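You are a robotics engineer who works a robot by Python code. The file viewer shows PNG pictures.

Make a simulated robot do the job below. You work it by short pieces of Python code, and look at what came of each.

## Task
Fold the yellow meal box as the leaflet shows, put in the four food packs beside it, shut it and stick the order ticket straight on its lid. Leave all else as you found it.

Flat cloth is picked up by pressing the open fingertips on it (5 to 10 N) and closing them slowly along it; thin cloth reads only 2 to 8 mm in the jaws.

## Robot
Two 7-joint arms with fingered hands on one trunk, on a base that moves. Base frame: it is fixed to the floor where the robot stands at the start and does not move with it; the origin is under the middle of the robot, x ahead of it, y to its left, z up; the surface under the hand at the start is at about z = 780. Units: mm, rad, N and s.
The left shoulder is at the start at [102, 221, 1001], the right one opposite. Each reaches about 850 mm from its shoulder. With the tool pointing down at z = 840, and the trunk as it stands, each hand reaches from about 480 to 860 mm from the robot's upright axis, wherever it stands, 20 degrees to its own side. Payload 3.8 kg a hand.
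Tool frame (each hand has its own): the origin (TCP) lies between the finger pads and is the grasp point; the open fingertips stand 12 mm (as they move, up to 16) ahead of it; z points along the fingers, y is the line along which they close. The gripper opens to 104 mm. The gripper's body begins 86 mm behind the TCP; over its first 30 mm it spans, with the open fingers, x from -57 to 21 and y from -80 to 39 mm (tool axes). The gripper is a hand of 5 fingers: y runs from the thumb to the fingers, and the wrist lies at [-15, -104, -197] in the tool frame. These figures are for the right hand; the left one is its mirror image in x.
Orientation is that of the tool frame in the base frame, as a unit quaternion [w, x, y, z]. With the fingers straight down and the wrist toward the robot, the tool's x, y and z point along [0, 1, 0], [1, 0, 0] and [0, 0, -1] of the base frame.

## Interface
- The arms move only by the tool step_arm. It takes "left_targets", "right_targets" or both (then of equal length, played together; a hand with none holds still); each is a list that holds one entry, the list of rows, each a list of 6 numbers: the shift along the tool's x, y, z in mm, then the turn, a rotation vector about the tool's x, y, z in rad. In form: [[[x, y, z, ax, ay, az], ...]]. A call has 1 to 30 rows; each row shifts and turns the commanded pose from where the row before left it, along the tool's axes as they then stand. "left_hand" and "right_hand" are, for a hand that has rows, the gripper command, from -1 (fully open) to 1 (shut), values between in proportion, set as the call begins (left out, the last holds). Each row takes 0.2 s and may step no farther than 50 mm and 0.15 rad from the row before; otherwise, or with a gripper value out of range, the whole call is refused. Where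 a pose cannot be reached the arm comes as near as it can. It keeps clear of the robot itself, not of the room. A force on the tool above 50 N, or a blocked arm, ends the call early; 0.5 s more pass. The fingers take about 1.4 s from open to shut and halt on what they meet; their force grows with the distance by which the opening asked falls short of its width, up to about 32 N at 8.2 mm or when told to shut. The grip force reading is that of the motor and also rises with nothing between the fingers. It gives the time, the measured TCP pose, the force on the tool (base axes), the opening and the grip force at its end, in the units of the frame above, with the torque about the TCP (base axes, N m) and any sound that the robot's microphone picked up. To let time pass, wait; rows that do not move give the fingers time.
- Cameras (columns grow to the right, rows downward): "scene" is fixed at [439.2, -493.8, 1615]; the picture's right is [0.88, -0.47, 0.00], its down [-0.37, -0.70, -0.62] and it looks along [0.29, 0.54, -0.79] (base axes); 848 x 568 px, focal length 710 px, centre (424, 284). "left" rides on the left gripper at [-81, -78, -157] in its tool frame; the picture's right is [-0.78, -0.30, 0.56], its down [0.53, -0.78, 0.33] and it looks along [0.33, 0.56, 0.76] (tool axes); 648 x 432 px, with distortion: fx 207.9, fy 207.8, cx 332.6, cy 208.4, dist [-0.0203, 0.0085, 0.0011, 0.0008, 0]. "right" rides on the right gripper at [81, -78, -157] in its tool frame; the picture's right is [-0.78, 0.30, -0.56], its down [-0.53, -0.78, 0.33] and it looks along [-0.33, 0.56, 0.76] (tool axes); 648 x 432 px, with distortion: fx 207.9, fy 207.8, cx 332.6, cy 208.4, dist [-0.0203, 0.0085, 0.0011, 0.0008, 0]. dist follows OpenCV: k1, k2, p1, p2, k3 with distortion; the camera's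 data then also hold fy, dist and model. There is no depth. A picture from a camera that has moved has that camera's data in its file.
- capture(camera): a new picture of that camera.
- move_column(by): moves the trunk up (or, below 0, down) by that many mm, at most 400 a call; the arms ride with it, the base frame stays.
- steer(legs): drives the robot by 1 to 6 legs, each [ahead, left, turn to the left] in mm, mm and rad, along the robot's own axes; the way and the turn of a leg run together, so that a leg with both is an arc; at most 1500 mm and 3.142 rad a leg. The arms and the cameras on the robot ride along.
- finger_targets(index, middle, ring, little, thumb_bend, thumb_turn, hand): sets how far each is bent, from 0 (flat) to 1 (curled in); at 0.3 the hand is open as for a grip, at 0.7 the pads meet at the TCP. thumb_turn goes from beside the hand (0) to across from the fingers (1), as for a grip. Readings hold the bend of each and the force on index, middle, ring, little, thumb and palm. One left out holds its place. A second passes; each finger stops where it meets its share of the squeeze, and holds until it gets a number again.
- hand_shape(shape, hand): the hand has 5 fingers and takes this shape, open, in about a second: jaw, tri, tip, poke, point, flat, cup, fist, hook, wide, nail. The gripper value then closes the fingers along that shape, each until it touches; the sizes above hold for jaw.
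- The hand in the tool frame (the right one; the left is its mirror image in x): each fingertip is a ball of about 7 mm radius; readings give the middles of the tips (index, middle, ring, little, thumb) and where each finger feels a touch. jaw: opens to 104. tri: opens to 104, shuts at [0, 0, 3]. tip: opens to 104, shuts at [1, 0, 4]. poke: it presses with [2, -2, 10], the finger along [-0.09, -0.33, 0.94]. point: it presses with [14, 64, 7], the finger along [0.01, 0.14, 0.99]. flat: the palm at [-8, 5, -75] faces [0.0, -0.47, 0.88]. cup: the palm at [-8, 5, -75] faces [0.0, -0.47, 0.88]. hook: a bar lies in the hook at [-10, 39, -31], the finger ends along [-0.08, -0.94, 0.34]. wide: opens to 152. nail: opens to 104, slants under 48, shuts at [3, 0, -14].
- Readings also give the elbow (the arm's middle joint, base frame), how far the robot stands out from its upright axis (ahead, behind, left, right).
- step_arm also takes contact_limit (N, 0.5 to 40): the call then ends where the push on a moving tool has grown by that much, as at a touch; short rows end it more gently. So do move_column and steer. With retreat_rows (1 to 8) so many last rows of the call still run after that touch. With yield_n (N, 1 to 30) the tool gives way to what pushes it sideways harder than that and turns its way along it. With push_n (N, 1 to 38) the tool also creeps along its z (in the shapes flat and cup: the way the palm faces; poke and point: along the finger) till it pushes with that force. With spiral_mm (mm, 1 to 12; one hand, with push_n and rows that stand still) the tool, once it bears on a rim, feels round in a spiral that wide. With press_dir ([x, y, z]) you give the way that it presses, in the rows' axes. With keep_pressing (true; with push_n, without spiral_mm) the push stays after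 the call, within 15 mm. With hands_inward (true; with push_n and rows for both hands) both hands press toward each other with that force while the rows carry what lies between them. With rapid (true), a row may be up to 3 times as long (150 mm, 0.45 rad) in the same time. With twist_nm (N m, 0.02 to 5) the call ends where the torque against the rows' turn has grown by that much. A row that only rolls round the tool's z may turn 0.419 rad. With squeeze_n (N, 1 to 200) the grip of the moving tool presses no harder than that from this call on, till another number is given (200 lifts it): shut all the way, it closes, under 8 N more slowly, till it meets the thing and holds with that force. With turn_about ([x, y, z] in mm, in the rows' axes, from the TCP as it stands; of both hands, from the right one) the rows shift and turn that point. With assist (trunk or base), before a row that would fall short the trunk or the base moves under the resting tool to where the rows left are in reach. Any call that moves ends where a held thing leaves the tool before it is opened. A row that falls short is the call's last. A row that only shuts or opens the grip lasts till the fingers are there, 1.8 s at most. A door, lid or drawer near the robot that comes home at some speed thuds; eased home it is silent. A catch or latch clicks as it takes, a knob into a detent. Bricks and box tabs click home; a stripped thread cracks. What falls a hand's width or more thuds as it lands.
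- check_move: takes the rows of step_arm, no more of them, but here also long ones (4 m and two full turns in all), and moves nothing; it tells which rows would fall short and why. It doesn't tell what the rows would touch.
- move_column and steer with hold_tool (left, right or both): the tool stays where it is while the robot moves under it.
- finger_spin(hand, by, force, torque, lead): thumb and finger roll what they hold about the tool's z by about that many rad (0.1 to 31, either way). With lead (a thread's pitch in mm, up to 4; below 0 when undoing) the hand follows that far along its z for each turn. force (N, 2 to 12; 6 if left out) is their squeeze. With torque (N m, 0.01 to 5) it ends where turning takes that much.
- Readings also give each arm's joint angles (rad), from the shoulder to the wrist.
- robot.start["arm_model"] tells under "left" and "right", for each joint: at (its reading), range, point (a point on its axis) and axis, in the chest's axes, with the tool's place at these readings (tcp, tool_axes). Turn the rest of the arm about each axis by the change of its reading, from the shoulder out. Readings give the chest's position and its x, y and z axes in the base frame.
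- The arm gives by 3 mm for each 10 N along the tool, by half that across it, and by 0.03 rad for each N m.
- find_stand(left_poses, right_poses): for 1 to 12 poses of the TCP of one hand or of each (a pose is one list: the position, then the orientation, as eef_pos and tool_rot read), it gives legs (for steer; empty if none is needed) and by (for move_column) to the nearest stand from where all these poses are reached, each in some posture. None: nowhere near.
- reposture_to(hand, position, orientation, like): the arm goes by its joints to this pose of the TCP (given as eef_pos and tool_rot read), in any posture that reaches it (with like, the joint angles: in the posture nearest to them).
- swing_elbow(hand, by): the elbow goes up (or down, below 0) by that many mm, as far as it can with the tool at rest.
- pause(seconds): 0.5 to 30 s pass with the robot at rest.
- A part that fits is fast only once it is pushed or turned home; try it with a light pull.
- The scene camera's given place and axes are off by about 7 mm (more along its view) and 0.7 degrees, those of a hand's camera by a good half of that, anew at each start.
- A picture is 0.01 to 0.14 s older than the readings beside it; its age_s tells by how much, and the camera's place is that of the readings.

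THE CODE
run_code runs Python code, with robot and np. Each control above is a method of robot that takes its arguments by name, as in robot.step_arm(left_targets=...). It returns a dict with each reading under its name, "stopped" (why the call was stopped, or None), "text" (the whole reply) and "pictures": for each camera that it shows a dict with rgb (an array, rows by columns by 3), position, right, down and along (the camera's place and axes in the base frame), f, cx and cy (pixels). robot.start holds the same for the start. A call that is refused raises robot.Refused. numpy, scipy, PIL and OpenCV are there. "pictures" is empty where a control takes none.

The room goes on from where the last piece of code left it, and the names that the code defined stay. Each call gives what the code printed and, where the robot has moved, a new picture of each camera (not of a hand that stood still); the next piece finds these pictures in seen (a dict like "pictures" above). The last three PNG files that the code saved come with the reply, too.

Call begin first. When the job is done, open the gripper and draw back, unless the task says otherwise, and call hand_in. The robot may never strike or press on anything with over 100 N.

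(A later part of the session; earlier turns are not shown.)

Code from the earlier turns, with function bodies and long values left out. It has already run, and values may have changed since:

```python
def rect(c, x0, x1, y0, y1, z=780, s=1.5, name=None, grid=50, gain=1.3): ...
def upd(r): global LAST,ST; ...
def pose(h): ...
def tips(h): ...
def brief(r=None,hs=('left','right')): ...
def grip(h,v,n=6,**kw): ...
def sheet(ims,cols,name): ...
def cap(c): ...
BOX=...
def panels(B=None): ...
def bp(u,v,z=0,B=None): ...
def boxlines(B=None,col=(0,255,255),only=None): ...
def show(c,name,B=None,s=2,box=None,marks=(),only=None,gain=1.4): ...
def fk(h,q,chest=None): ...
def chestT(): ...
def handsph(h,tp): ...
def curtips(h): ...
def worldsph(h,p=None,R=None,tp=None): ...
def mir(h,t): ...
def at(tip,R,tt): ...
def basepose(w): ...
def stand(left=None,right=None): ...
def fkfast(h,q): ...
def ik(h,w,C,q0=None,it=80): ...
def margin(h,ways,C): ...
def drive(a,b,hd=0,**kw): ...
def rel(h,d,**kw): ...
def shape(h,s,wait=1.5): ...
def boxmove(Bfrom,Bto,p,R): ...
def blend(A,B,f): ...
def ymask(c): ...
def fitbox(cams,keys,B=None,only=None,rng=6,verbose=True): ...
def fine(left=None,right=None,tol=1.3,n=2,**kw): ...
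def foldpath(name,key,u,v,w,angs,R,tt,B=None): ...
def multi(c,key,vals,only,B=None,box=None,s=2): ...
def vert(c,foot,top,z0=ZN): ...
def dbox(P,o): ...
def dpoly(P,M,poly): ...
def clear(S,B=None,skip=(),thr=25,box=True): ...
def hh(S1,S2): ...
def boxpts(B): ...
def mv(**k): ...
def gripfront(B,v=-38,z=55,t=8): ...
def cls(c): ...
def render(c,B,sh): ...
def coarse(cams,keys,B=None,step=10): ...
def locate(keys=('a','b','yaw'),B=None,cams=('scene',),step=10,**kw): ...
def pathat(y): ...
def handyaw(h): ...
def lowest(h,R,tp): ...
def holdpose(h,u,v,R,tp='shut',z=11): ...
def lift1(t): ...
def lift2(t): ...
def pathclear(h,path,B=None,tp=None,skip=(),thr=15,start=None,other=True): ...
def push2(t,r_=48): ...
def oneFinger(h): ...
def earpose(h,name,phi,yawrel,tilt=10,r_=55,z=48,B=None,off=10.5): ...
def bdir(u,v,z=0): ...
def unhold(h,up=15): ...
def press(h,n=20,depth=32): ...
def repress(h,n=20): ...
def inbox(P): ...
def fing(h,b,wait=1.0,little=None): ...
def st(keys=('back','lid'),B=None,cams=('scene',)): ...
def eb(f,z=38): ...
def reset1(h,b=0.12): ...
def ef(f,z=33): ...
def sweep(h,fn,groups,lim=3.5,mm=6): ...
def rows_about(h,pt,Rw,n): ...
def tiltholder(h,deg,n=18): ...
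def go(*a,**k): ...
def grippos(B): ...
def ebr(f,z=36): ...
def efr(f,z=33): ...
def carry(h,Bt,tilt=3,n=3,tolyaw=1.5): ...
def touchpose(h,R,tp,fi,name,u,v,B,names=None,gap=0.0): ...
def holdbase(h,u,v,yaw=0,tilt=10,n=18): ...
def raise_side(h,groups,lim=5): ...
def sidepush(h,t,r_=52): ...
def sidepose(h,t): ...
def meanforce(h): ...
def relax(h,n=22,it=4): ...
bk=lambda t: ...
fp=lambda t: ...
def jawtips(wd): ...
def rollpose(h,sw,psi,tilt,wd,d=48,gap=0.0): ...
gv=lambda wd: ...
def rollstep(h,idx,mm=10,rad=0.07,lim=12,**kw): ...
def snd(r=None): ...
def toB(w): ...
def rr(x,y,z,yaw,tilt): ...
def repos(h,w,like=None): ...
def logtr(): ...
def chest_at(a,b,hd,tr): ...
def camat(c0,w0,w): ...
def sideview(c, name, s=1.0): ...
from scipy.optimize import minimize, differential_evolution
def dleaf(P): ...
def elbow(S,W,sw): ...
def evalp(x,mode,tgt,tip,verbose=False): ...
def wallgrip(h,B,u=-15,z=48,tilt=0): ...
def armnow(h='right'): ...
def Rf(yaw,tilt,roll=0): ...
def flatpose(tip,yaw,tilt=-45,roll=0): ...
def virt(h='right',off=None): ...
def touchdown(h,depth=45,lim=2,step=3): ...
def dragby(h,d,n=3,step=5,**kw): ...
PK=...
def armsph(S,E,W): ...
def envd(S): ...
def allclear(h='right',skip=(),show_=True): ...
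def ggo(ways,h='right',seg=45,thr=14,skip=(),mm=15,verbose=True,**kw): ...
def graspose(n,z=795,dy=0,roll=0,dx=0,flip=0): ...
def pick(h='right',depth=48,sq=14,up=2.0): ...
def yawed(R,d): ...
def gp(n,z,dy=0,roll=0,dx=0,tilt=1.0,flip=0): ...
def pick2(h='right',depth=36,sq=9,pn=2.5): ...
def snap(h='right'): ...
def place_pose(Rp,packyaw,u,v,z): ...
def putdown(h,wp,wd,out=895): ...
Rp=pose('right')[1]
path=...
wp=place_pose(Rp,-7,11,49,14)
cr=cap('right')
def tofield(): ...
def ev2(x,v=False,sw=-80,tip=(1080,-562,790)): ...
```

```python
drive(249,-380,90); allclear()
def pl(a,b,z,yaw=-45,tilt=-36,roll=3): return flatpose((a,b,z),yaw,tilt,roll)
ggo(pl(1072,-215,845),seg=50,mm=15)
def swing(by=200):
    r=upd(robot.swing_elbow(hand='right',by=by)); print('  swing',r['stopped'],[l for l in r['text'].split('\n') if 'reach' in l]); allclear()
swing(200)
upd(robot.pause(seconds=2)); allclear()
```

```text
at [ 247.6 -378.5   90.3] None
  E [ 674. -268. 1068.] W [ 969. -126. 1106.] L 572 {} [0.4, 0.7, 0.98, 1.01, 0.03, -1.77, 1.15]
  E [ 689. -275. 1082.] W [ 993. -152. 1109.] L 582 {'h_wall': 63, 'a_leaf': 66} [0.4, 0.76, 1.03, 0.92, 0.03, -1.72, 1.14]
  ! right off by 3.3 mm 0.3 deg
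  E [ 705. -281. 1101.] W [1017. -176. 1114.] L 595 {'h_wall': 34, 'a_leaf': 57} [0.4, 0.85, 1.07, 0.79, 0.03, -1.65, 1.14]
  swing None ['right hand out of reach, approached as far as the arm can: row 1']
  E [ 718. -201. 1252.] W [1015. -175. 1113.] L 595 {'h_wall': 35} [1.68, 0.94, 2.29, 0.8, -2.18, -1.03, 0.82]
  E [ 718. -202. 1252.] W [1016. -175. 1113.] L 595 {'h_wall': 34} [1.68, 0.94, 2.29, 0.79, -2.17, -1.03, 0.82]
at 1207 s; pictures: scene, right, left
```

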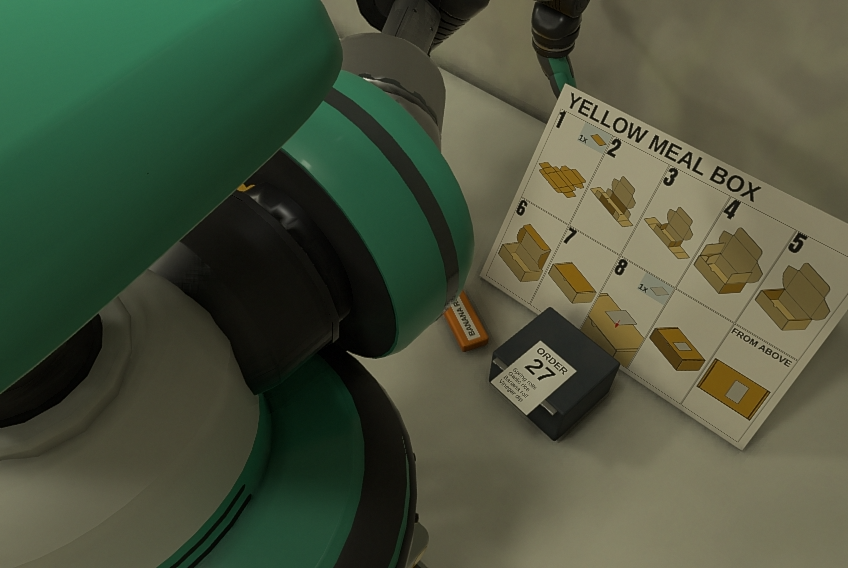

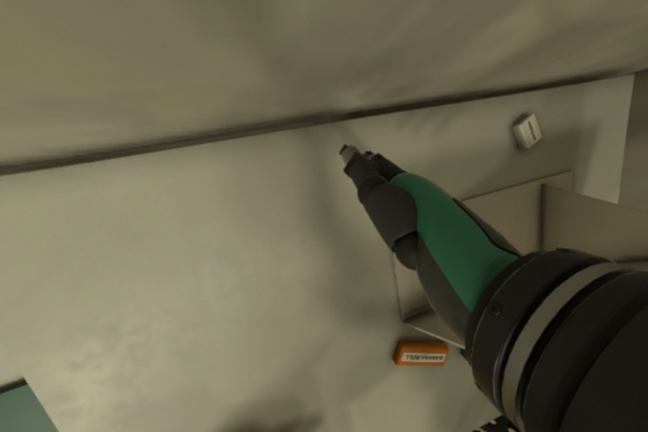

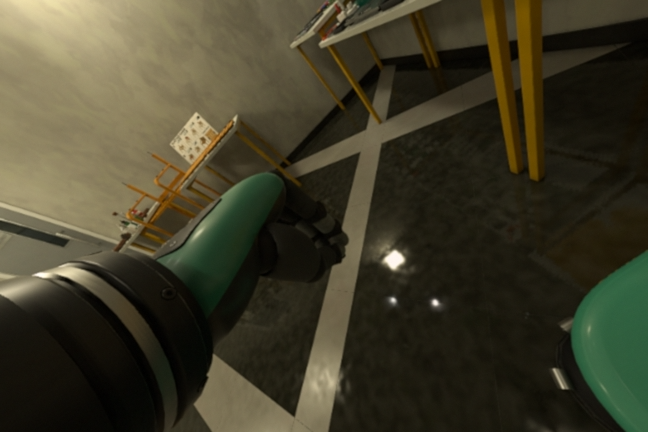

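```python
ggo([pl(1075,-400,845),pl(1078,-480,838)],seg=55,mm=18,thr=20)
cr=cap('right'); rect(cr,980,1150,-620,-440,z=797,s=4.5,grid=20,name='a.png',gain=1.8)
```

```text
E [ 726. -215. 1268.] W [1016. -227. 1113.] L 581 {'h_wall': 37, 'h_leaf': 44, 'a_leaf': 59, 'h_supp': 65} [1.82, 0.99, 2.22, 0.93, -2.2, -0.98, 0.68]
  E [ 734. -232. 1274.] W [1018. -271. 1112.] L 577 {'h_wall': 34, 'h_leaf': 43, 'h_supp': 45, 'a_leaf': 56} [1.8, 1.05, 2.22, 0.96, -2.16, -0.96, 0.58]
  E [ 741. -249. 1272.] W [1021. -319. 1114.] L 573 {'h_wall': 29, 'h_supp': 44, 'h_leaf': 47, 'a_leaf': 61} [1.88, 1.11, 2.12, 1.0, -2.13, -0.99, 0.48]
  E [ 748. -266. 1272.] W [1018. -365. 1113.] L 568 {'h_wall': 35, 'h_supp': 40, 'h_leaf': 42, 'a_leaf': 58} [1.91, 1.17, 2.05, 1.03, -2.08, -0.99, 0.35]
  E [ 756. -291. 1266.] W [1023. -403. 1110.] L 576 {'h_wall': 30, 'h_supp': 43, 'h_leaf': 46, 'a_leaf': 59} [1.86, 1.26, 2.08, 0.97, -2.08, -1.0, 0.32]
  ! right off by 3.7 mm 0.4 deg
  E [ 760. -314. 1261.] W [1022. -442. 1107.] L 580 {'h_wall': 32, 'h_supp': 41, 'h_leaf': 44, 'a_leaf': 57} [1.86, 1.34, 2.07, 0.94, -2.06, -1.01, 0.24]
at 1214 s; pictures: scene, right, a.png
```

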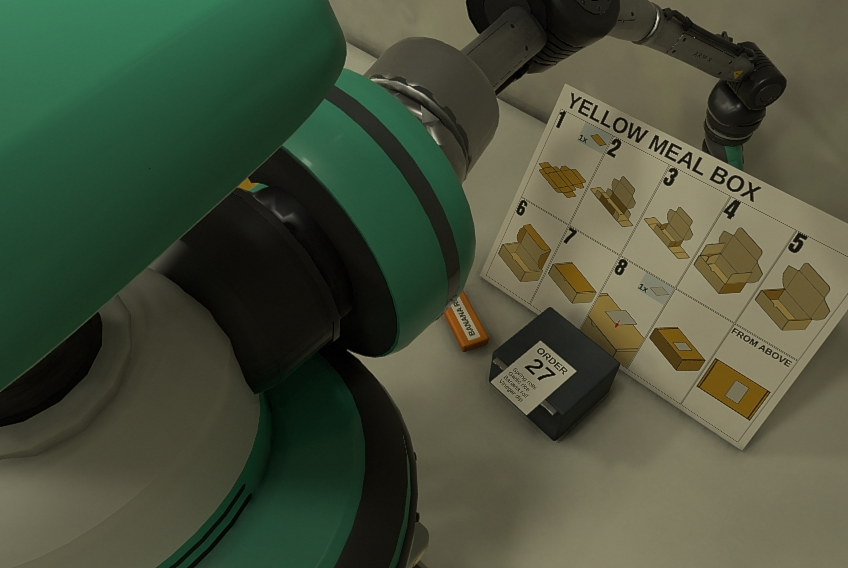

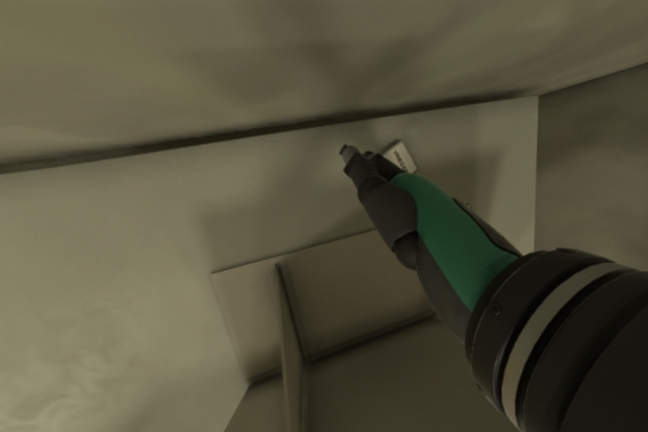

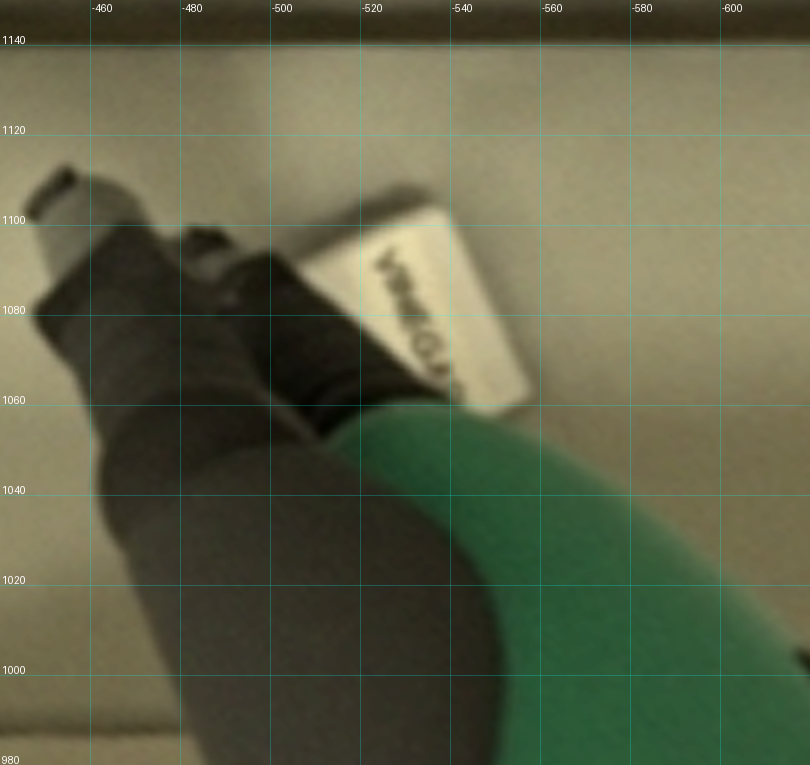

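```python
PO=dict(yaw=-52,tilt=-34,roll=5)
ggo([pl(1078,-577,832,**PO),pl(1078,-577,802,**PO)],seg=50,mm=14,thr=15); fine(right=pl(1078,-577,802,**PO))
r=touchdown('right',18,lim=2,step=2)
p,R=pose('right'); go(right=(p+[0,0,2.5],R),quiet=True); print(np.round(tips('right'),1)); allclear()
zt=tips('right')[1][2]; print('zt',zt)
ggo([pl(1075,-510,zt,**PO)],seg=35,mm=6,thr=15,contact_limit=5); brief(LAST,('right',))
cr=cap('right'); rect(cr,980,1150,-580,-400,z=797,s=4.5,grid=20,name='a.png',gain=1.8); print(np.round(tips('right'),1))
```

```text
E [ 763. -347. 1252.] W [1022. -487. 1104.] L 589 {'h_wall': 25, 'h_supp': 42, 'h_leaf': 45, 'a_leaf': 54} [1.84, 1.46, 2.09, 0.85, -2.08, -1.01, 0.28]
  E [ 761. -381. 1239.] W [1017. -531. 1096.] L 598 {'h_wall': 24, 'h_supp': 39, 'h_leaf': 42, 'a_leaf': 46} [1.84, 1.58, 2.1, 0.76, -2.11, -1.0, 0.31]
  ! right off by 3.7 mm 0.2 deg
  E [ 759. -398. 1227.] W [1014. -529. 1066.] L 603 {'h_supp': 27, 'h_wall': 28, 'a_leaf': 30, 'h_leaf': 35} [1.97, 1.66, 2.17, 0.7, -2.32, -0.92, 0.38]
t 1220.2 stopped: None
  right [1030.2 -490.6  831.3] z [-0.27  0.49 -0.83] y [ 0.51 -0.66 -0.55] F [0.4 0.6 0.8] w 0.1 ff [0.1, 0.4, 0.1, 0.0, 0.0, 0.0]
  > stops so far: 1
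  tips [[1095.4, -558.8, 800.0], [1081.0, -576.9, 787.8], [1061.3, -585.1, 795.3]]
[[1095.9 -559.9  800.5]
 [1078.6 -575.1  786.8]
 [1061.6 -586.1  795.7]
 [1033.6 -589.8  816. ]
 [1105.1 -529.9  843.2]]
  E [ 753. -414. 1211.] W [1019. -527. 1052.] L 611 {'h_wall': 23, 'a_leaf': 24, 'h_supp': 29, 'h_leaf': 36} [2.1, 1.74, 2.17, 0.58, -2.5, -0.91, 0.48]
zt 786.8182837540269
  ! right off by 3.2 mm 0.4 deg
  E [ 760. -386. 1227.] W [1015. -497. 1051.] L 601 {'a_leaf': 23, 'h_supp': 25, 'h_wall': 27, 'h_leaf': 32} [2.07, 1.63, 2.16, 0.72, -2.42, -0.86, 0.45]
  E [ 763. -362. 1238.] W [1016. -460. 1052.] L 593 {'a_leaf': 26, 'h_wall': 26, 'h_supp': 26, 'h_leaf': 34} [2.08, 1.54, 2.17, 0.81, -2.42, -0.82, 0.49]
t 1224.6 stopped: None
  right [1026.5 -423.6  832. ] z [-0.28  0.49 -0.83] y [ 0.51 -0.65 -0.56] F [ 0.6 -0.6  0.2] w 0.1 ff [0.0, 0.0, 0.0, 0.1, 0.0, 0.0]
  > stops so far: 1
[[1092.  -491.3  799.9]
 [1077.4 -508.6  787.5]
 [1057.9 -517.8  795.2]
 [1030.1 -521.9  815.7]
 [1101.  -461.3  842.7]]
at 1225 s; pictures: scene, right, a.png
```

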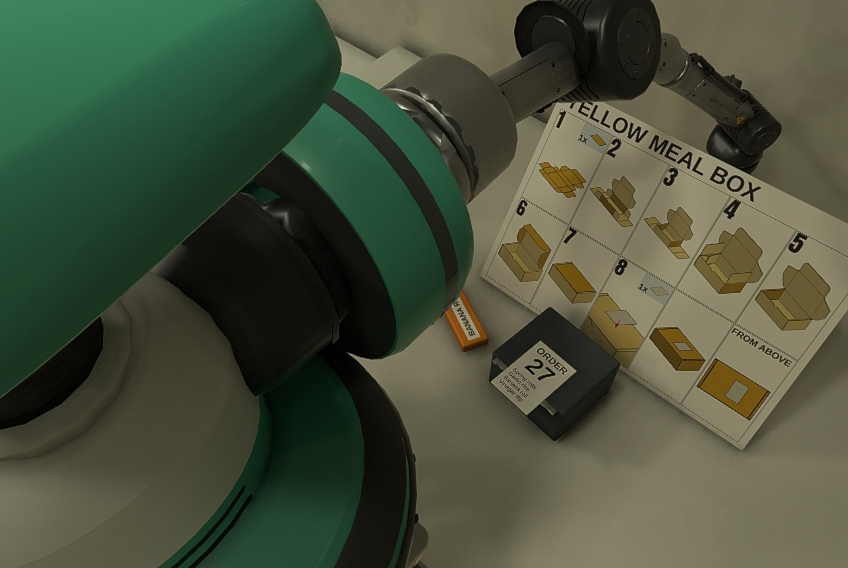

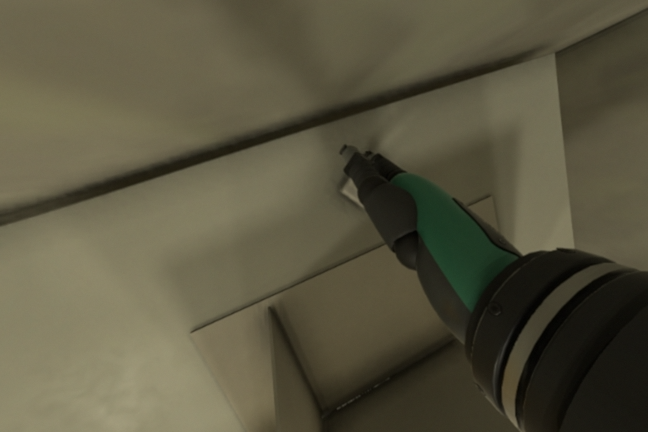

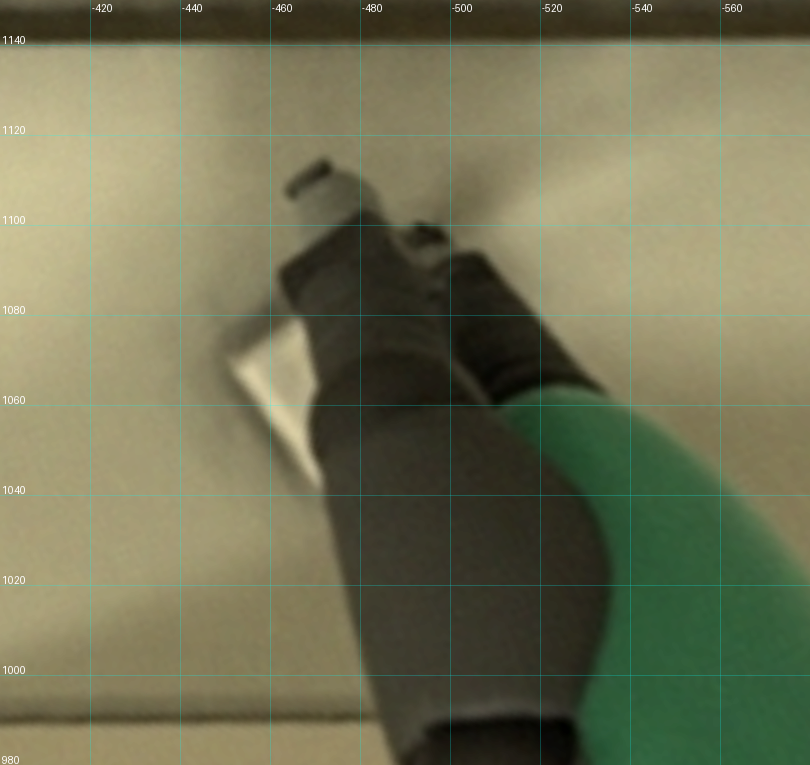

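```python
def ev3(x,tip,v=False):
    yaw,tilt,roll=x
    return evalp([yaw,tilt,roll,45,-355,1258,469],'flat',tip,(-11,106,-18),v)
for ta in (1060,1045):
  for yw in (-70,-80,-90):
    r=differential_evolution(lambda x:ev3([yw,*x],(ta,-480,789)),[(-55,-20),(-4,9)],maxiter=25,popsize=10,seed=1,polish=False); ev3([yw,*r.x],(ta,-480,789),True)
```

```text
[ -70.  -31.    6.   45. -355. 1258.  469.] {'leaf': 19, 'supp': 18, 'wall': 18, 'rwall': 335, 'printer': 216, 'reach': 70, 'table': 43, 'j6': 134} W [1009. -407. 1050.] E [ 757. -302. 1235.] L 581
[ -80.  -26.    9.   45. -355. 1258.  469.] {'leaf': 12, 'supp': 19, 'wall': 12, 'rwall': 338, 'printer': 217, 'reach': 65, 'table': 43, 'j6': 144} W [1009. -374. 1039.] E [ 754. -288. 1227.] L 583
[ -90.  -37.    9.   45. -355. 1258.  469.] {'leaf': 34, 'supp': 33, 'wall': -7, 'rwall': 338, 'printer': 222, 'reach': 36, 'table': 43, 'j6': 125} W [1028. -417. 1056.] E [ 759. -325. 1221.] L 598
[ -70.  -42.    5.   45. -355. 1258.  469.] {'leaf': 28, 'supp': 15, 'wall': 15, 'rwall': 323, 'printer': 206, 'reach': 57, 'table': 43, 'j6': 112} W [1013. -454. 1062.] E [ 761. -334. 1235.] L 587
[ -80.  -43.    9.   45. -355. 1258.  469.] {'leaf': 22, 'supp': 15, 'wall': 15, 'rwall': 325, 'printer': 205, 'reach': 68, 'table': 43, 'j6': 121} W [1008. -452. 1061.] E [ 761. -328. 1240.] L 582
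[ -90.  -38.    9.   45. -355. 1258.  469.] {'leaf': 26, 'supp': 18, 'wall': 8, 'rwall': 338, 'printer': 207, 'reach': 63, 'table': 43, 'j6': 129} W [1013. -424. 1057.] E [ 759. -315. 1236.] L 584
at 1225 s; pictures: none, as the robot has not moved
```

```python
def envd(S):
    P=S[:,:3]; r=S[:,3]
    fin=min((dbox(P,(860,a1,b0-3,b0+3,780,z1))-r).min() for b0 in(-330,-592) for a1,z1 in((974,810),(950,850),(925,890),(900,935)))
    return {'leaf':(dleaf(P)-r).min(),'supp':min(fin,(dbox(P,(787,986,-672,-248,780,784))-r).min()),'wall':(1150-P[:,0]-r).min(),'rwall':(P[:,1]+825-r).min(),'printer':(dbox(P,(615,785,-512,-372,780,858))-r).min()}
PO=dict(yaw=-71,tilt=-33,roll=7.5)
ggo([pl(1063,-516,789,**PO)],seg=20,mm=6,thr=10,contact_limit=5); print(np.round(tips('right'),1))
ggo([pl(1060,-440,788.5,**PO)],seg=40,mm=6,thr=10,contact_limit=5); brief(LAST,('right',))
cr=cap('right'); rect(cr,980,1150,-510,-330,z=797,s=4.5,grid=20,name='a.png',gain=1.8); print(np.round(tips('right'),1))
```

```text
E [ 763. -358. 1240.] W [1015. -457. 1053.] L 592 {'h_wall': 17, 'a_leaf': 25, 'h_leaf': 33, 'h_supp': 42} [2.07, 1.52, 2.17, 0.83, -2.41, -0.79, 0.66]
  E [ 763. -350. 1244.] W [1010. -448. 1050.] L 587 {'h_wall': 16, 'a_leaf': 20, 'h_leaf': 27, 'h_supp': 32} [2.06, 1.49, 2.17, 0.88, -2.4, -0.74, 0.84]
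[[1081.7 -504.2  800.5]
 [1062.5 -516.   787.6]
 [1040.9 -517.2  793.9]
 [1012.4 -511.2  813.1]
 [1098.7 -479.1  844. ]]
  E [ 760. -334. 1254.] W [1007. -410. 1050.] L 583 {'h_wall': 16, 'a_leaf': 19, 'h_leaf': 26, 'h_supp': 32} [2.02, 1.44, 2.28, 0.91, -2.49, -0.7, 0.93]
  E [ 758. -318. 1259.] W [1006. -376. 1050.] L 580 {'h_wall': 15, 'a_leaf': 19, 'h_leaf': 27, 'h_supp': 30} [2.0, 1.38, 2.34, 0.94, -2.53, -0.69, 1.02]
t 1230.2 stopped: None
  right [1041.2 -344.5  830.3] z [-0.05  0.56 -0.83] y [ 0.27 -0.79 -0.55] F [ 0.5 -0.3 -0.3] w 0.1 ff [0.0, 0.0, 0.0, 0.1, 0.1, 0.0]
  > stops so far: 1
[[1079.3 -431.   799.4]
 [1059.8 -442.6  786.6]
 [1038.3 -443.6  793.2]
 [1010.  -437.6  812.7]
 [1096.9 -406.3  842.9]]
at 1230 s; pictures: scene, right, a.png
```

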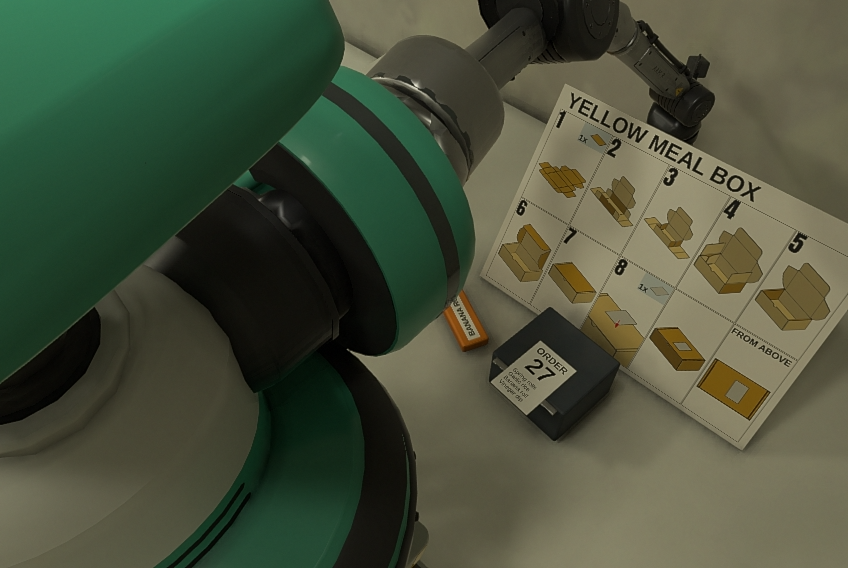

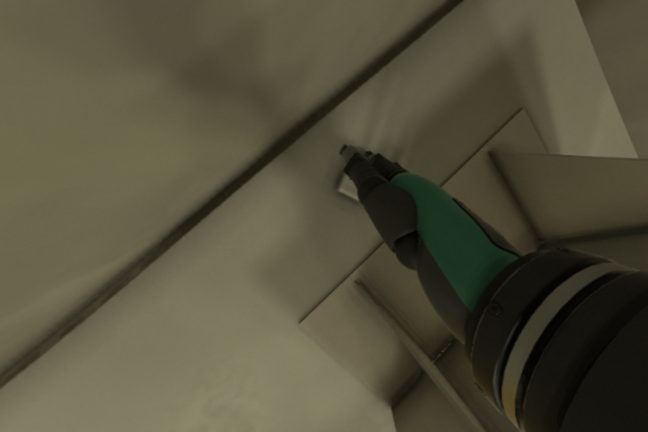

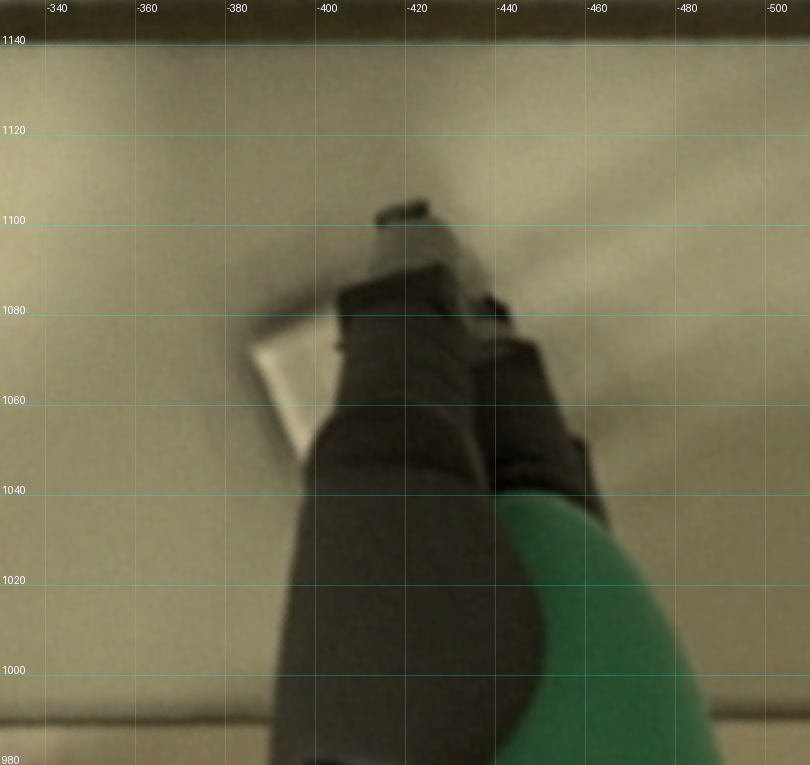

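```python
ggo([pl(1060,-350,789.5,**PO)],seg=45,mm=7,thr=10,contact_limit=5)
ims=[rect(cap('right'),980,1150,-420,-240,z=797,s=3.3,grid=20,gain=1.8)]
ggo([pl(1058,-265,789.5,**PO)],seg=45,mm=7,thr=10,contact_limit=5); brief(LAST,('right',))
ims.append(rect(cap('right'),980,1150,-330,-150,z=797,s=3.3,grid=20,gain=1.8)); sheet(ims,2,'a.png'); print(np.round(tips('right'),1))
```

```text
E [ 756. -304. 1260.] W [1007. -345. 1051.] L 581 {'h_wall': 15, 'a_leaf': 19, 'h_leaf': 27, 'h_supp': 31} [1.95, 1.34, 2.41, 0.93, -2.58, -0.68, 1.1]
  E [ 752. -281. 1254.] W [1008. -314. 1050.] L 583 {'h_wall': 16, 'a_leaf': 19, 'h_leaf': 27, 'h_supp': 33} [1.76, 1.26, 2.52, 0.91, -2.5, -0.7, 1.13]
  E [ 742. -252. 1247.] W [1007. -283. 1053.] L 583 {'h_wall': 18, 'a_leaf': 19, 'h_leaf': 25, 'h_supp': 31} [1.65, 1.14, 2.49, 0.91, -2.32, -0.75, 1.12]
  E [ 725. -220. 1222.] W [1006. -240. 1053.] L 590 {'a_leaf': 16, 'h_wall': 17, 'h_leaf': 26, 'h_supp': 31} [1.46, 1.0, 2.43, 0.84, -2.06, -0.87, 1.17]
  E [ 708. -204. 1192.] W [1007. -200. 1053.] L 599 {'h_wall': 16, 'a_leaf': 33, 'h_supp': 33, 'h_leaf': 42} [1.29, 0.88, 2.28, 0.74, -1.81, -0.99, 1.24]
t 1239.9 stopped: None
  right [1040.4 -169.4  833.4] z [-0.06  0.55 -0.83] y [ 0.27 -0.79 -0.55] F [ 0.2 -0.5 -0.2] w 0.1 ff [0.7, 0.1, 0.0, 0.0, 0.1, 0.0]
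  > stops so far: 1
[[1080.3 -255.9  803. ]
 [1059.7 -267.3  790.7]
 [1038.5 -268.6  796.7]
 [1010.2 -262.8  816.1]
 [1096.7 -230.5  846.3]]
at 1240 s; pictures: scene, right, a.png
```

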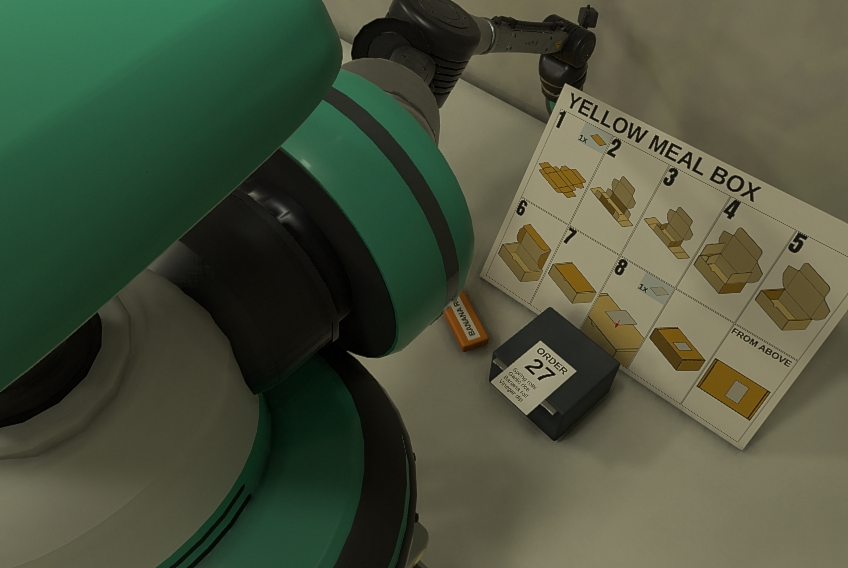

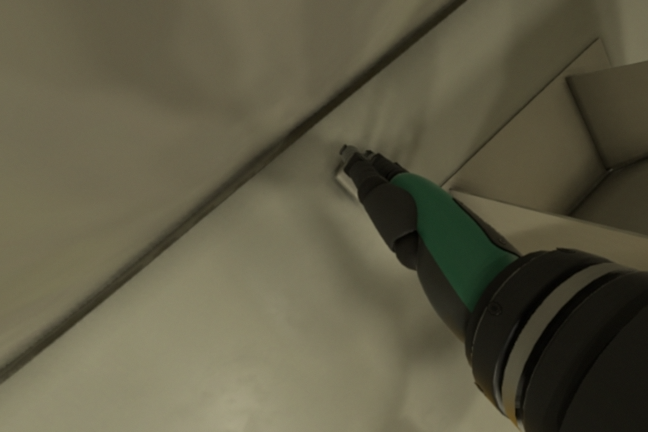

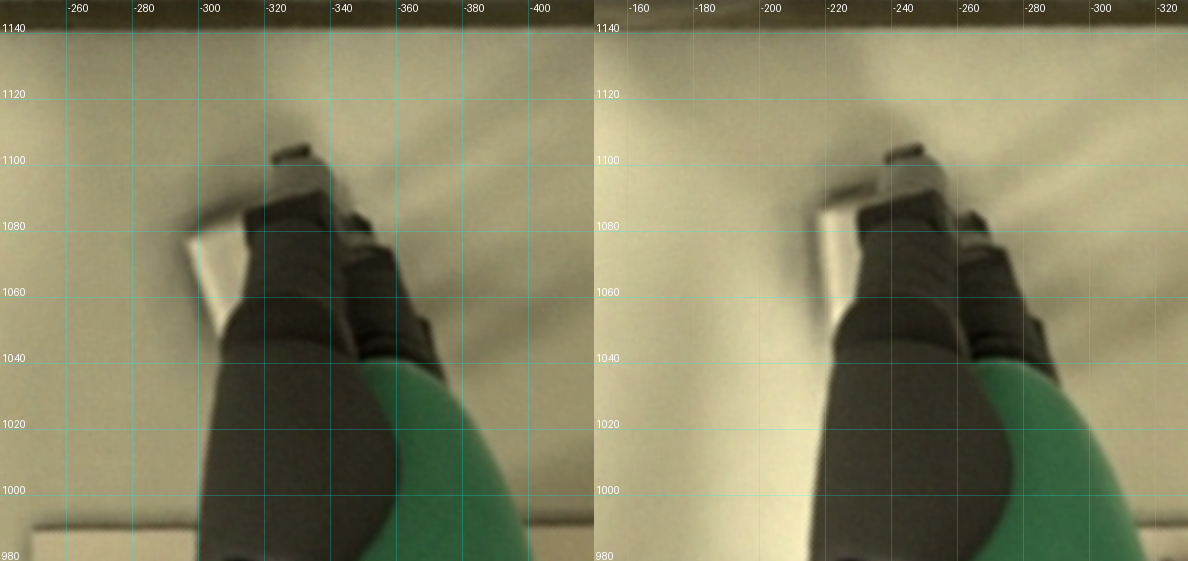

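```python
ggo([pl(1060,-235,788,yaw=-62,tilt=-33,roll=5),pl(1042,-180,788,yaw=-55,tilt=-33,roll=4),pl(1015,-125,788,yaw=-52,tilt=-33,roll=4)],seg=35,mm=7,thr=10,contact_limit=5)
p,R=pose('right'); ggo([(p+[4,-8,0],R),(p+[0,-10,45],R)],seg=50,mm=10)
ggo((np.array([950,-110,900.]),Rf(-20,-15)),seg=50,mm=15)
cr=cap('right'); rect(cr,920,1100,-210,-20,z=797,s=4.5,grid=20,name='a.png')
```

```text
E [ 703. -202. 1184.] W [1003. -175. 1051.] L 605 {'h_wall': 28, 'h_supp': 35, 'a_leaf': 49, 'h_leaf': 56} [1.23, 0.85, 2.24, 0.68, -1.76, -1.04, 1.15]
  E [ 693. -188. 1185.] W [ 992. -148. 1051.] L 603 {'h_wall': 43, 'h_supp': 43, 'a_leaf': 65} [1.26, 0.79, 2.21, 0.69, -1.76, -1.04, 1.12]
  ! right off by 4.6 mm 0.7 deg
  E [ 683. -176. 1187.] W [ 980. -127. 1053.] L 601 {'h_supp': 56, 'h_wall': 59} [1.28, 0.74, 2.19, 0.72, -1.75, -1.04, 1.09]
  ! right off by 4.0 mm 0.5 deg
  E [ 676. -170. 1184.] W [ 969.  -96. 1053.] L 605 {} [1.28, 0.71, 2.17, 0.67, -1.75, -1.06, 1.14]
  E [ 662. -154. 1187.] W [ 952.  -73. 1053.] L 602 {} [1.31, 0.64, 2.14, 0.71, -1.75, -1.06, 1.14]
  ! right off by 4.3 mm 0.3 deg
  E [ 664. -155. 1187.] W [ 956.  -78. 1054.] L 601 {} [1.3, 0.65, 2.14, 0.72, -1.74, -1.06, 1.12]
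  ! right off by 7.3 mm 1.9 deg
  E [ 660. -138. 1219.] W [ 959.  -91. 1091.] L 584 {} [1.48, 0.62, 2.1, 0.9, -1.78, -1.09, 1.01]
  E [ 638. -120. 1229.] W [ 941.  -92. 1103.] L 565 {} [1.52, 0.52, 2.04, 1.06, -1.79, -1.02, 0.78]
  ! right off by 3.1 mm 0.5 deg
  E [ 615. -104. 1236.] W [ 921.  -97. 1113.] L 542 {} [1.55, 0.43, 2.0, 1.22, -1.78, -0.92, 0.54]
  ! right off by 3.2 mm 0.3 deg
  E [ 593.  -92. 1242.] W [ 897. -104. 1115.] L 519 {} [1.57, 0.34, 1.99, 1.37, -1.73, -0.79, 0.28]
at 1254 s; pictures: scene, right, a.png
```

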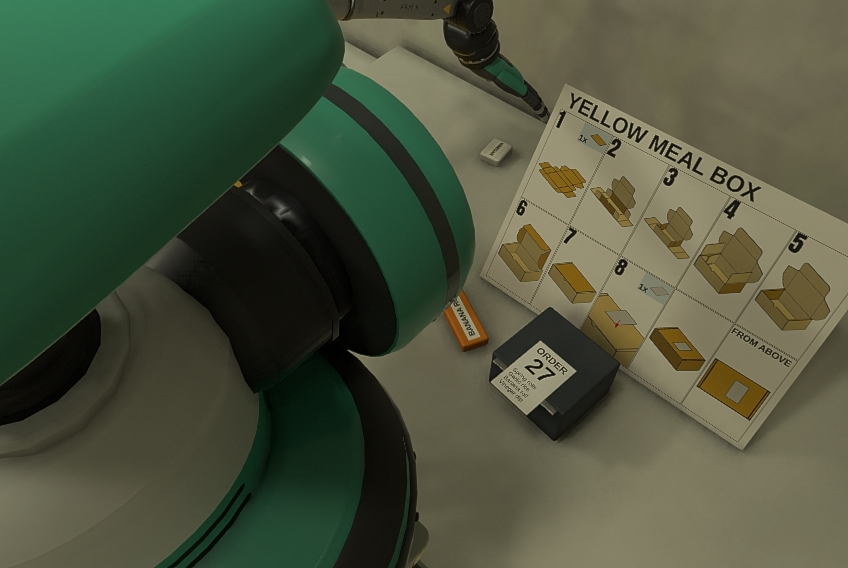

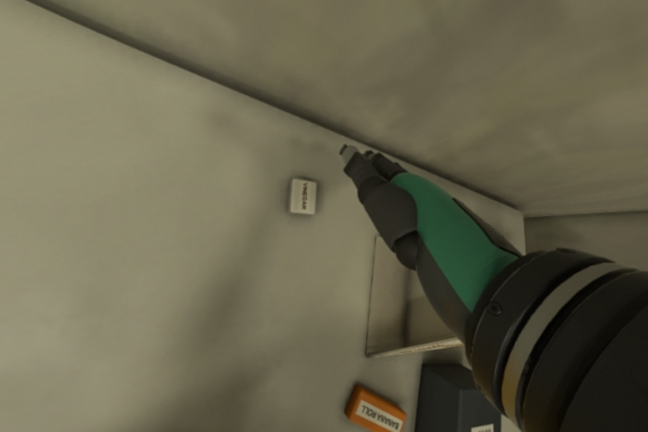

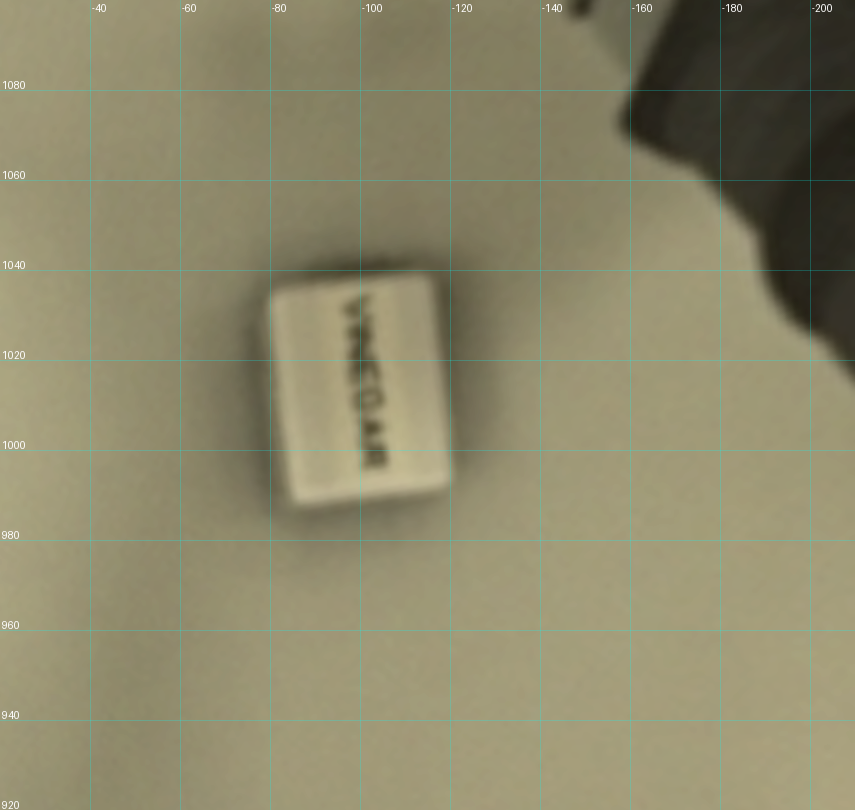

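```python
PK['dip'].update(c=(1014,-100),yaw=6,L=36,W=47)
shape('right','tri',0.5); grip('right',gv(70),4)
ggo((np.array([1045,-100,850.]),Rf(6,1)),seg=50,mm=15)
for i in range(3): swing(-60)
w=gp('dip',822); ggo(w,seg=40,mm=12); fine(right=w); allclear()
rect(cap('right'),950,1080,-170,-40,z=797,s=5,grid=20,name='a.png')
```

```text
E [ 612. -103. 1226.] W [ 912. -109. 1092.] L 536 {} [1.51, 0.41, 2.02, 1.26, -1.65, -0.68, 0.11]
  E [ 627. -115. 1212.] W [ 924. -115. 1070.] L 550 {'h_wall': 69} [1.46, 0.48, 2.08, 1.17, -1.53, -0.55, -0.1]
  E [ 647. -133. 1196.] W [ 939. -125. 1045.] L 568 {'h_wall': 41} [1.38, 0.56, 2.14, 1.04, -1.37, -0.45, -0.39]
  swing None []
  E [ 623. -143. 1135.] W [ 939. -124. 1045.] L 568 {'h_wall': 42} [1.1, 0.45, 1.83, 1.04, -1.04, -0.68, -0.22]
  swing None []
  E [ 617. -189. 1074.] W [ 939. -125. 1046.] L 567 {'h_wall': 42} [0.75, 0.43, 1.46, 1.04, -0.68, -0.9, 0.04]
  swing None ['right hand out of reach, approached as far as the arm can: row 1']
  E [ 635. -251. 1046.] W [ 940. -125. 1045.] L 568 {'h_wall': 41} [0.44, 0.51, 1.12, 1.04, -0.35, -1.02, 0.31]
  E [ 621. -253. 1030.] W [ 925. -127. 1033.] L 558 {'h_wall': 56} [0.42, 0.45, 1.14, 1.11, -0.35, -1.03, 0.31]
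  E [ 607. -255. 1021.] W [ 910. -126. 1020.] L 552 {} [0.4, 0.4, 1.14, 1.15, -0.37, -1.02, 0.34]
  E [ 607. -255. 1021.] W [ 909. -125. 1020.] L 552 {} [0.4, 0.4, 1.14, 1.16, -0.37, -1.03, 0.34]
at 1266 s; pictures: scene, right, a.png
```

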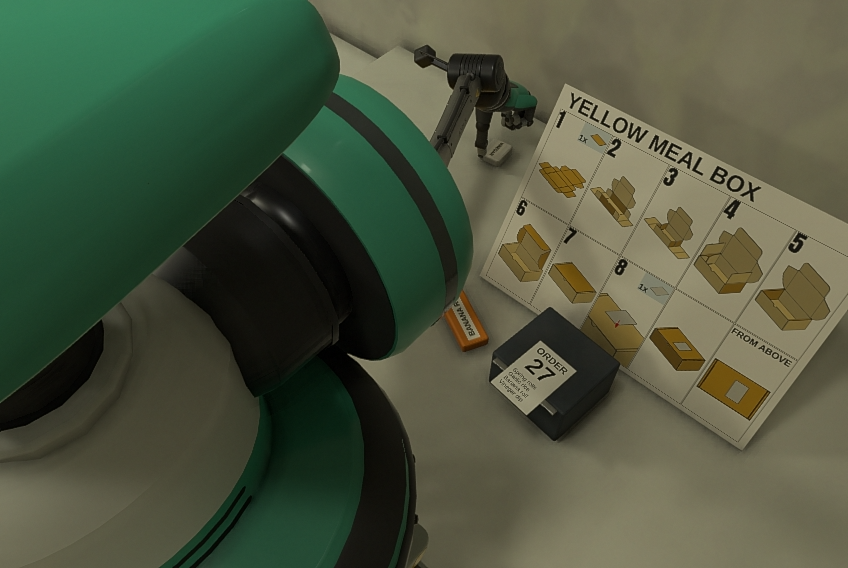

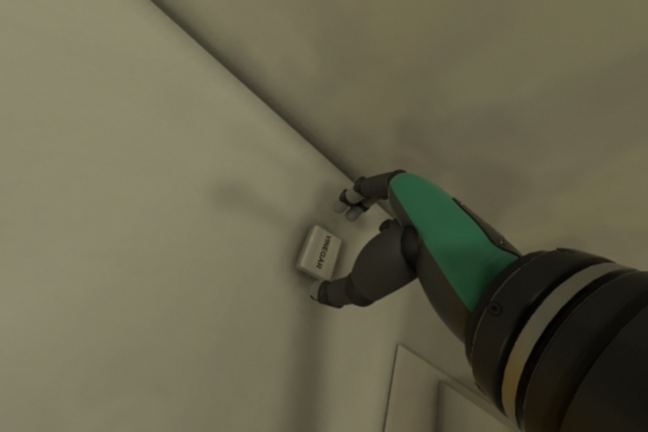

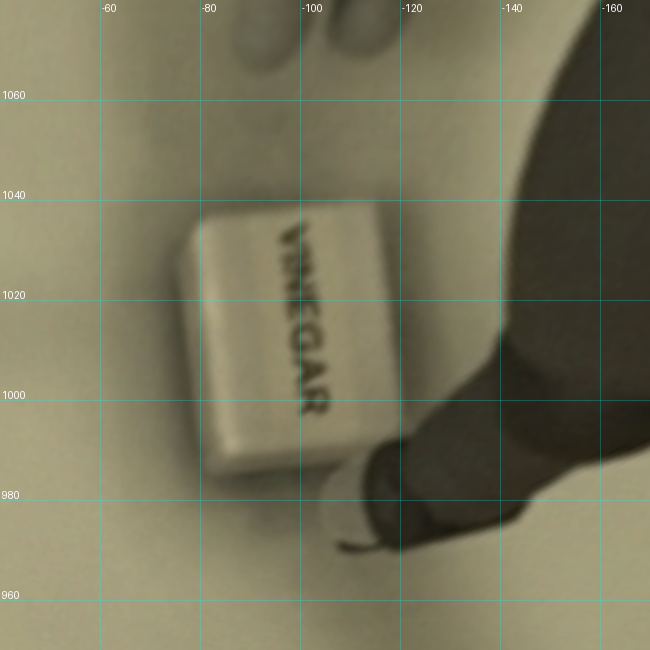

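```python
pick2(sq=7)
p,R=pose('right'); go(right=(p+[0,0,13],R),mm=4,quiet=True); ims=[snap()]
upd(robot.pause(seconds=2)); brief(LAST,('right',)); print(LAST['right_touch']); ims.append(snap())
Rp=pose('right')[1]
ggo([(np.array([890,-95,806.]),yawed(Rp,15))],seg=70,mm=12,rad=0.06)
upd(robot.move_column(by=120,hold_tool='right')); logtr(); allclear()
wp=place_pose(Rp,6,4,-31,31)
path=[(np.array([775,-125,810.]),yawed(Rp,42)),(np.array([640,-168,812.]),yawed(Rp,68)),(np.array([533,-135,812.]),wp[1]),(np.array([529,-105,895.]),wp[1])]
ggo(path,seg=100,mm=13,rad=0.06,thr=12,verbose=False); print(LAST['right_touch']); ims.append(snap())
ggo((np.r_[wp[0][:2],895],wp[1]),seg=200,mm=13,thr=10)
sheet(ims,3,'a.png'); rect(cap('right'),440,620,-30,230,z=800,s=4,grid=20,name='b.png')
```

```text
t 1269.4 stopped: stopped in row 12 (right hand): the force on the tool changed by as much as was asked; the commanded pose now lies on the row's line, as far along as the tool got
  right [1013.8 -100.3  791.7] z [ 0.01 -0.   -1.  ] y [0.99 0.1  0.01] F [ 0.3 -0.4  1.1] w 70.8 ff [0.1, 0.1, 0.1, 0.0, 0.2, 0.0]
  > stops so far: 1
  > stopped in row 12 (right hand): the force on the tool changed by as much as was asked; the commanded pose now lies on the row's line, as far along as the tool got
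  tips [[1054.2, -87.0, 788.9], [1056.1, -104.6, 788.2], [1008.3, -124.7, 846.2]]
t 1272.9 stopped: None
  right [1012.5 -100.9  793.5] z [ 0.01 -0.   -1.  ] y [0.99 0.1  0.01] F [-0.1  1.   2.3] w 45.2 ff [3.1, 3.5, 0.1, 0.0, 8.5, 0.0]
  > stops so far: 1
  tips [[1039.7, -90.0, 789.9], [1040.4, -107.8, 789.9], [979.6, -104.4, 789.9]] [[8.6, 22.1, 4.2], [-8.5, 21.9, 4.0], None, None, [1.1, -29.6, 5.2]]
  ! right off by 3.2 mm 0.2 deg
t 1276.1 stopped: None
  right [1013.8 -101.7  803.8] z [ 0.02 -0.   -1.  ] y [0.99 0.1  0.02] F [ 0.8  0.9 -0.6] w 45.2 ff [3.2, 3.4, 0.0, 0.0, 6.5, 0.0]
  > stops so far: 1
[[8.4, 22.0, 3.8], [-9.3, 21.5, 4.1], None, None, [-0.5, -27.9, 3.3]]
  E [ 554. -277.  990.] W [ 852. -137. 1004.] L 509 {} [0.28, 0.2, 1.12, 1.42, -0.26, -1.06, 0.22]
  ! right off by 4.0 mm 0.2 deg
  E [ 505. -300.  974.] W [ 795. -145. 1001.] L 467 {} [0.19, 0.04, 1.08, 1.64, -0.2, -1.08, 0.13]
[-451.    6.] [-3.0300e+01 -4.0000e-01  1.3783e+03] 0.02 [328.0, 369.0, 535.0, 708.0] None
  E [ 523. -301. 1098.] W [ 796. -146.  998.] L 548 {} [0.19, 0.09, 1.1, 1.18, -0.27, -0.7, 0.22]
[[9.0, 22.3, 4.1], [-8.6, 21.9, 3.7], None, None, [-0.4, -28.2, 2.7]]
  E [ 549. -371. 1099.] W [ 549.  -42. 1089.] L 446 {'h_lid': 31, 'h_tuck': 36, 'a_tuck': 39, 'h_dR': 41, 'h_sR': 60, 'a_lid': 62, 'a_dR': 66} [-0.11, 0.27, 0.02, 1.74, 0.24, -0.97, 0.07]
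at 1297 s; pictures: scene, right, left, a.png, b.png
```

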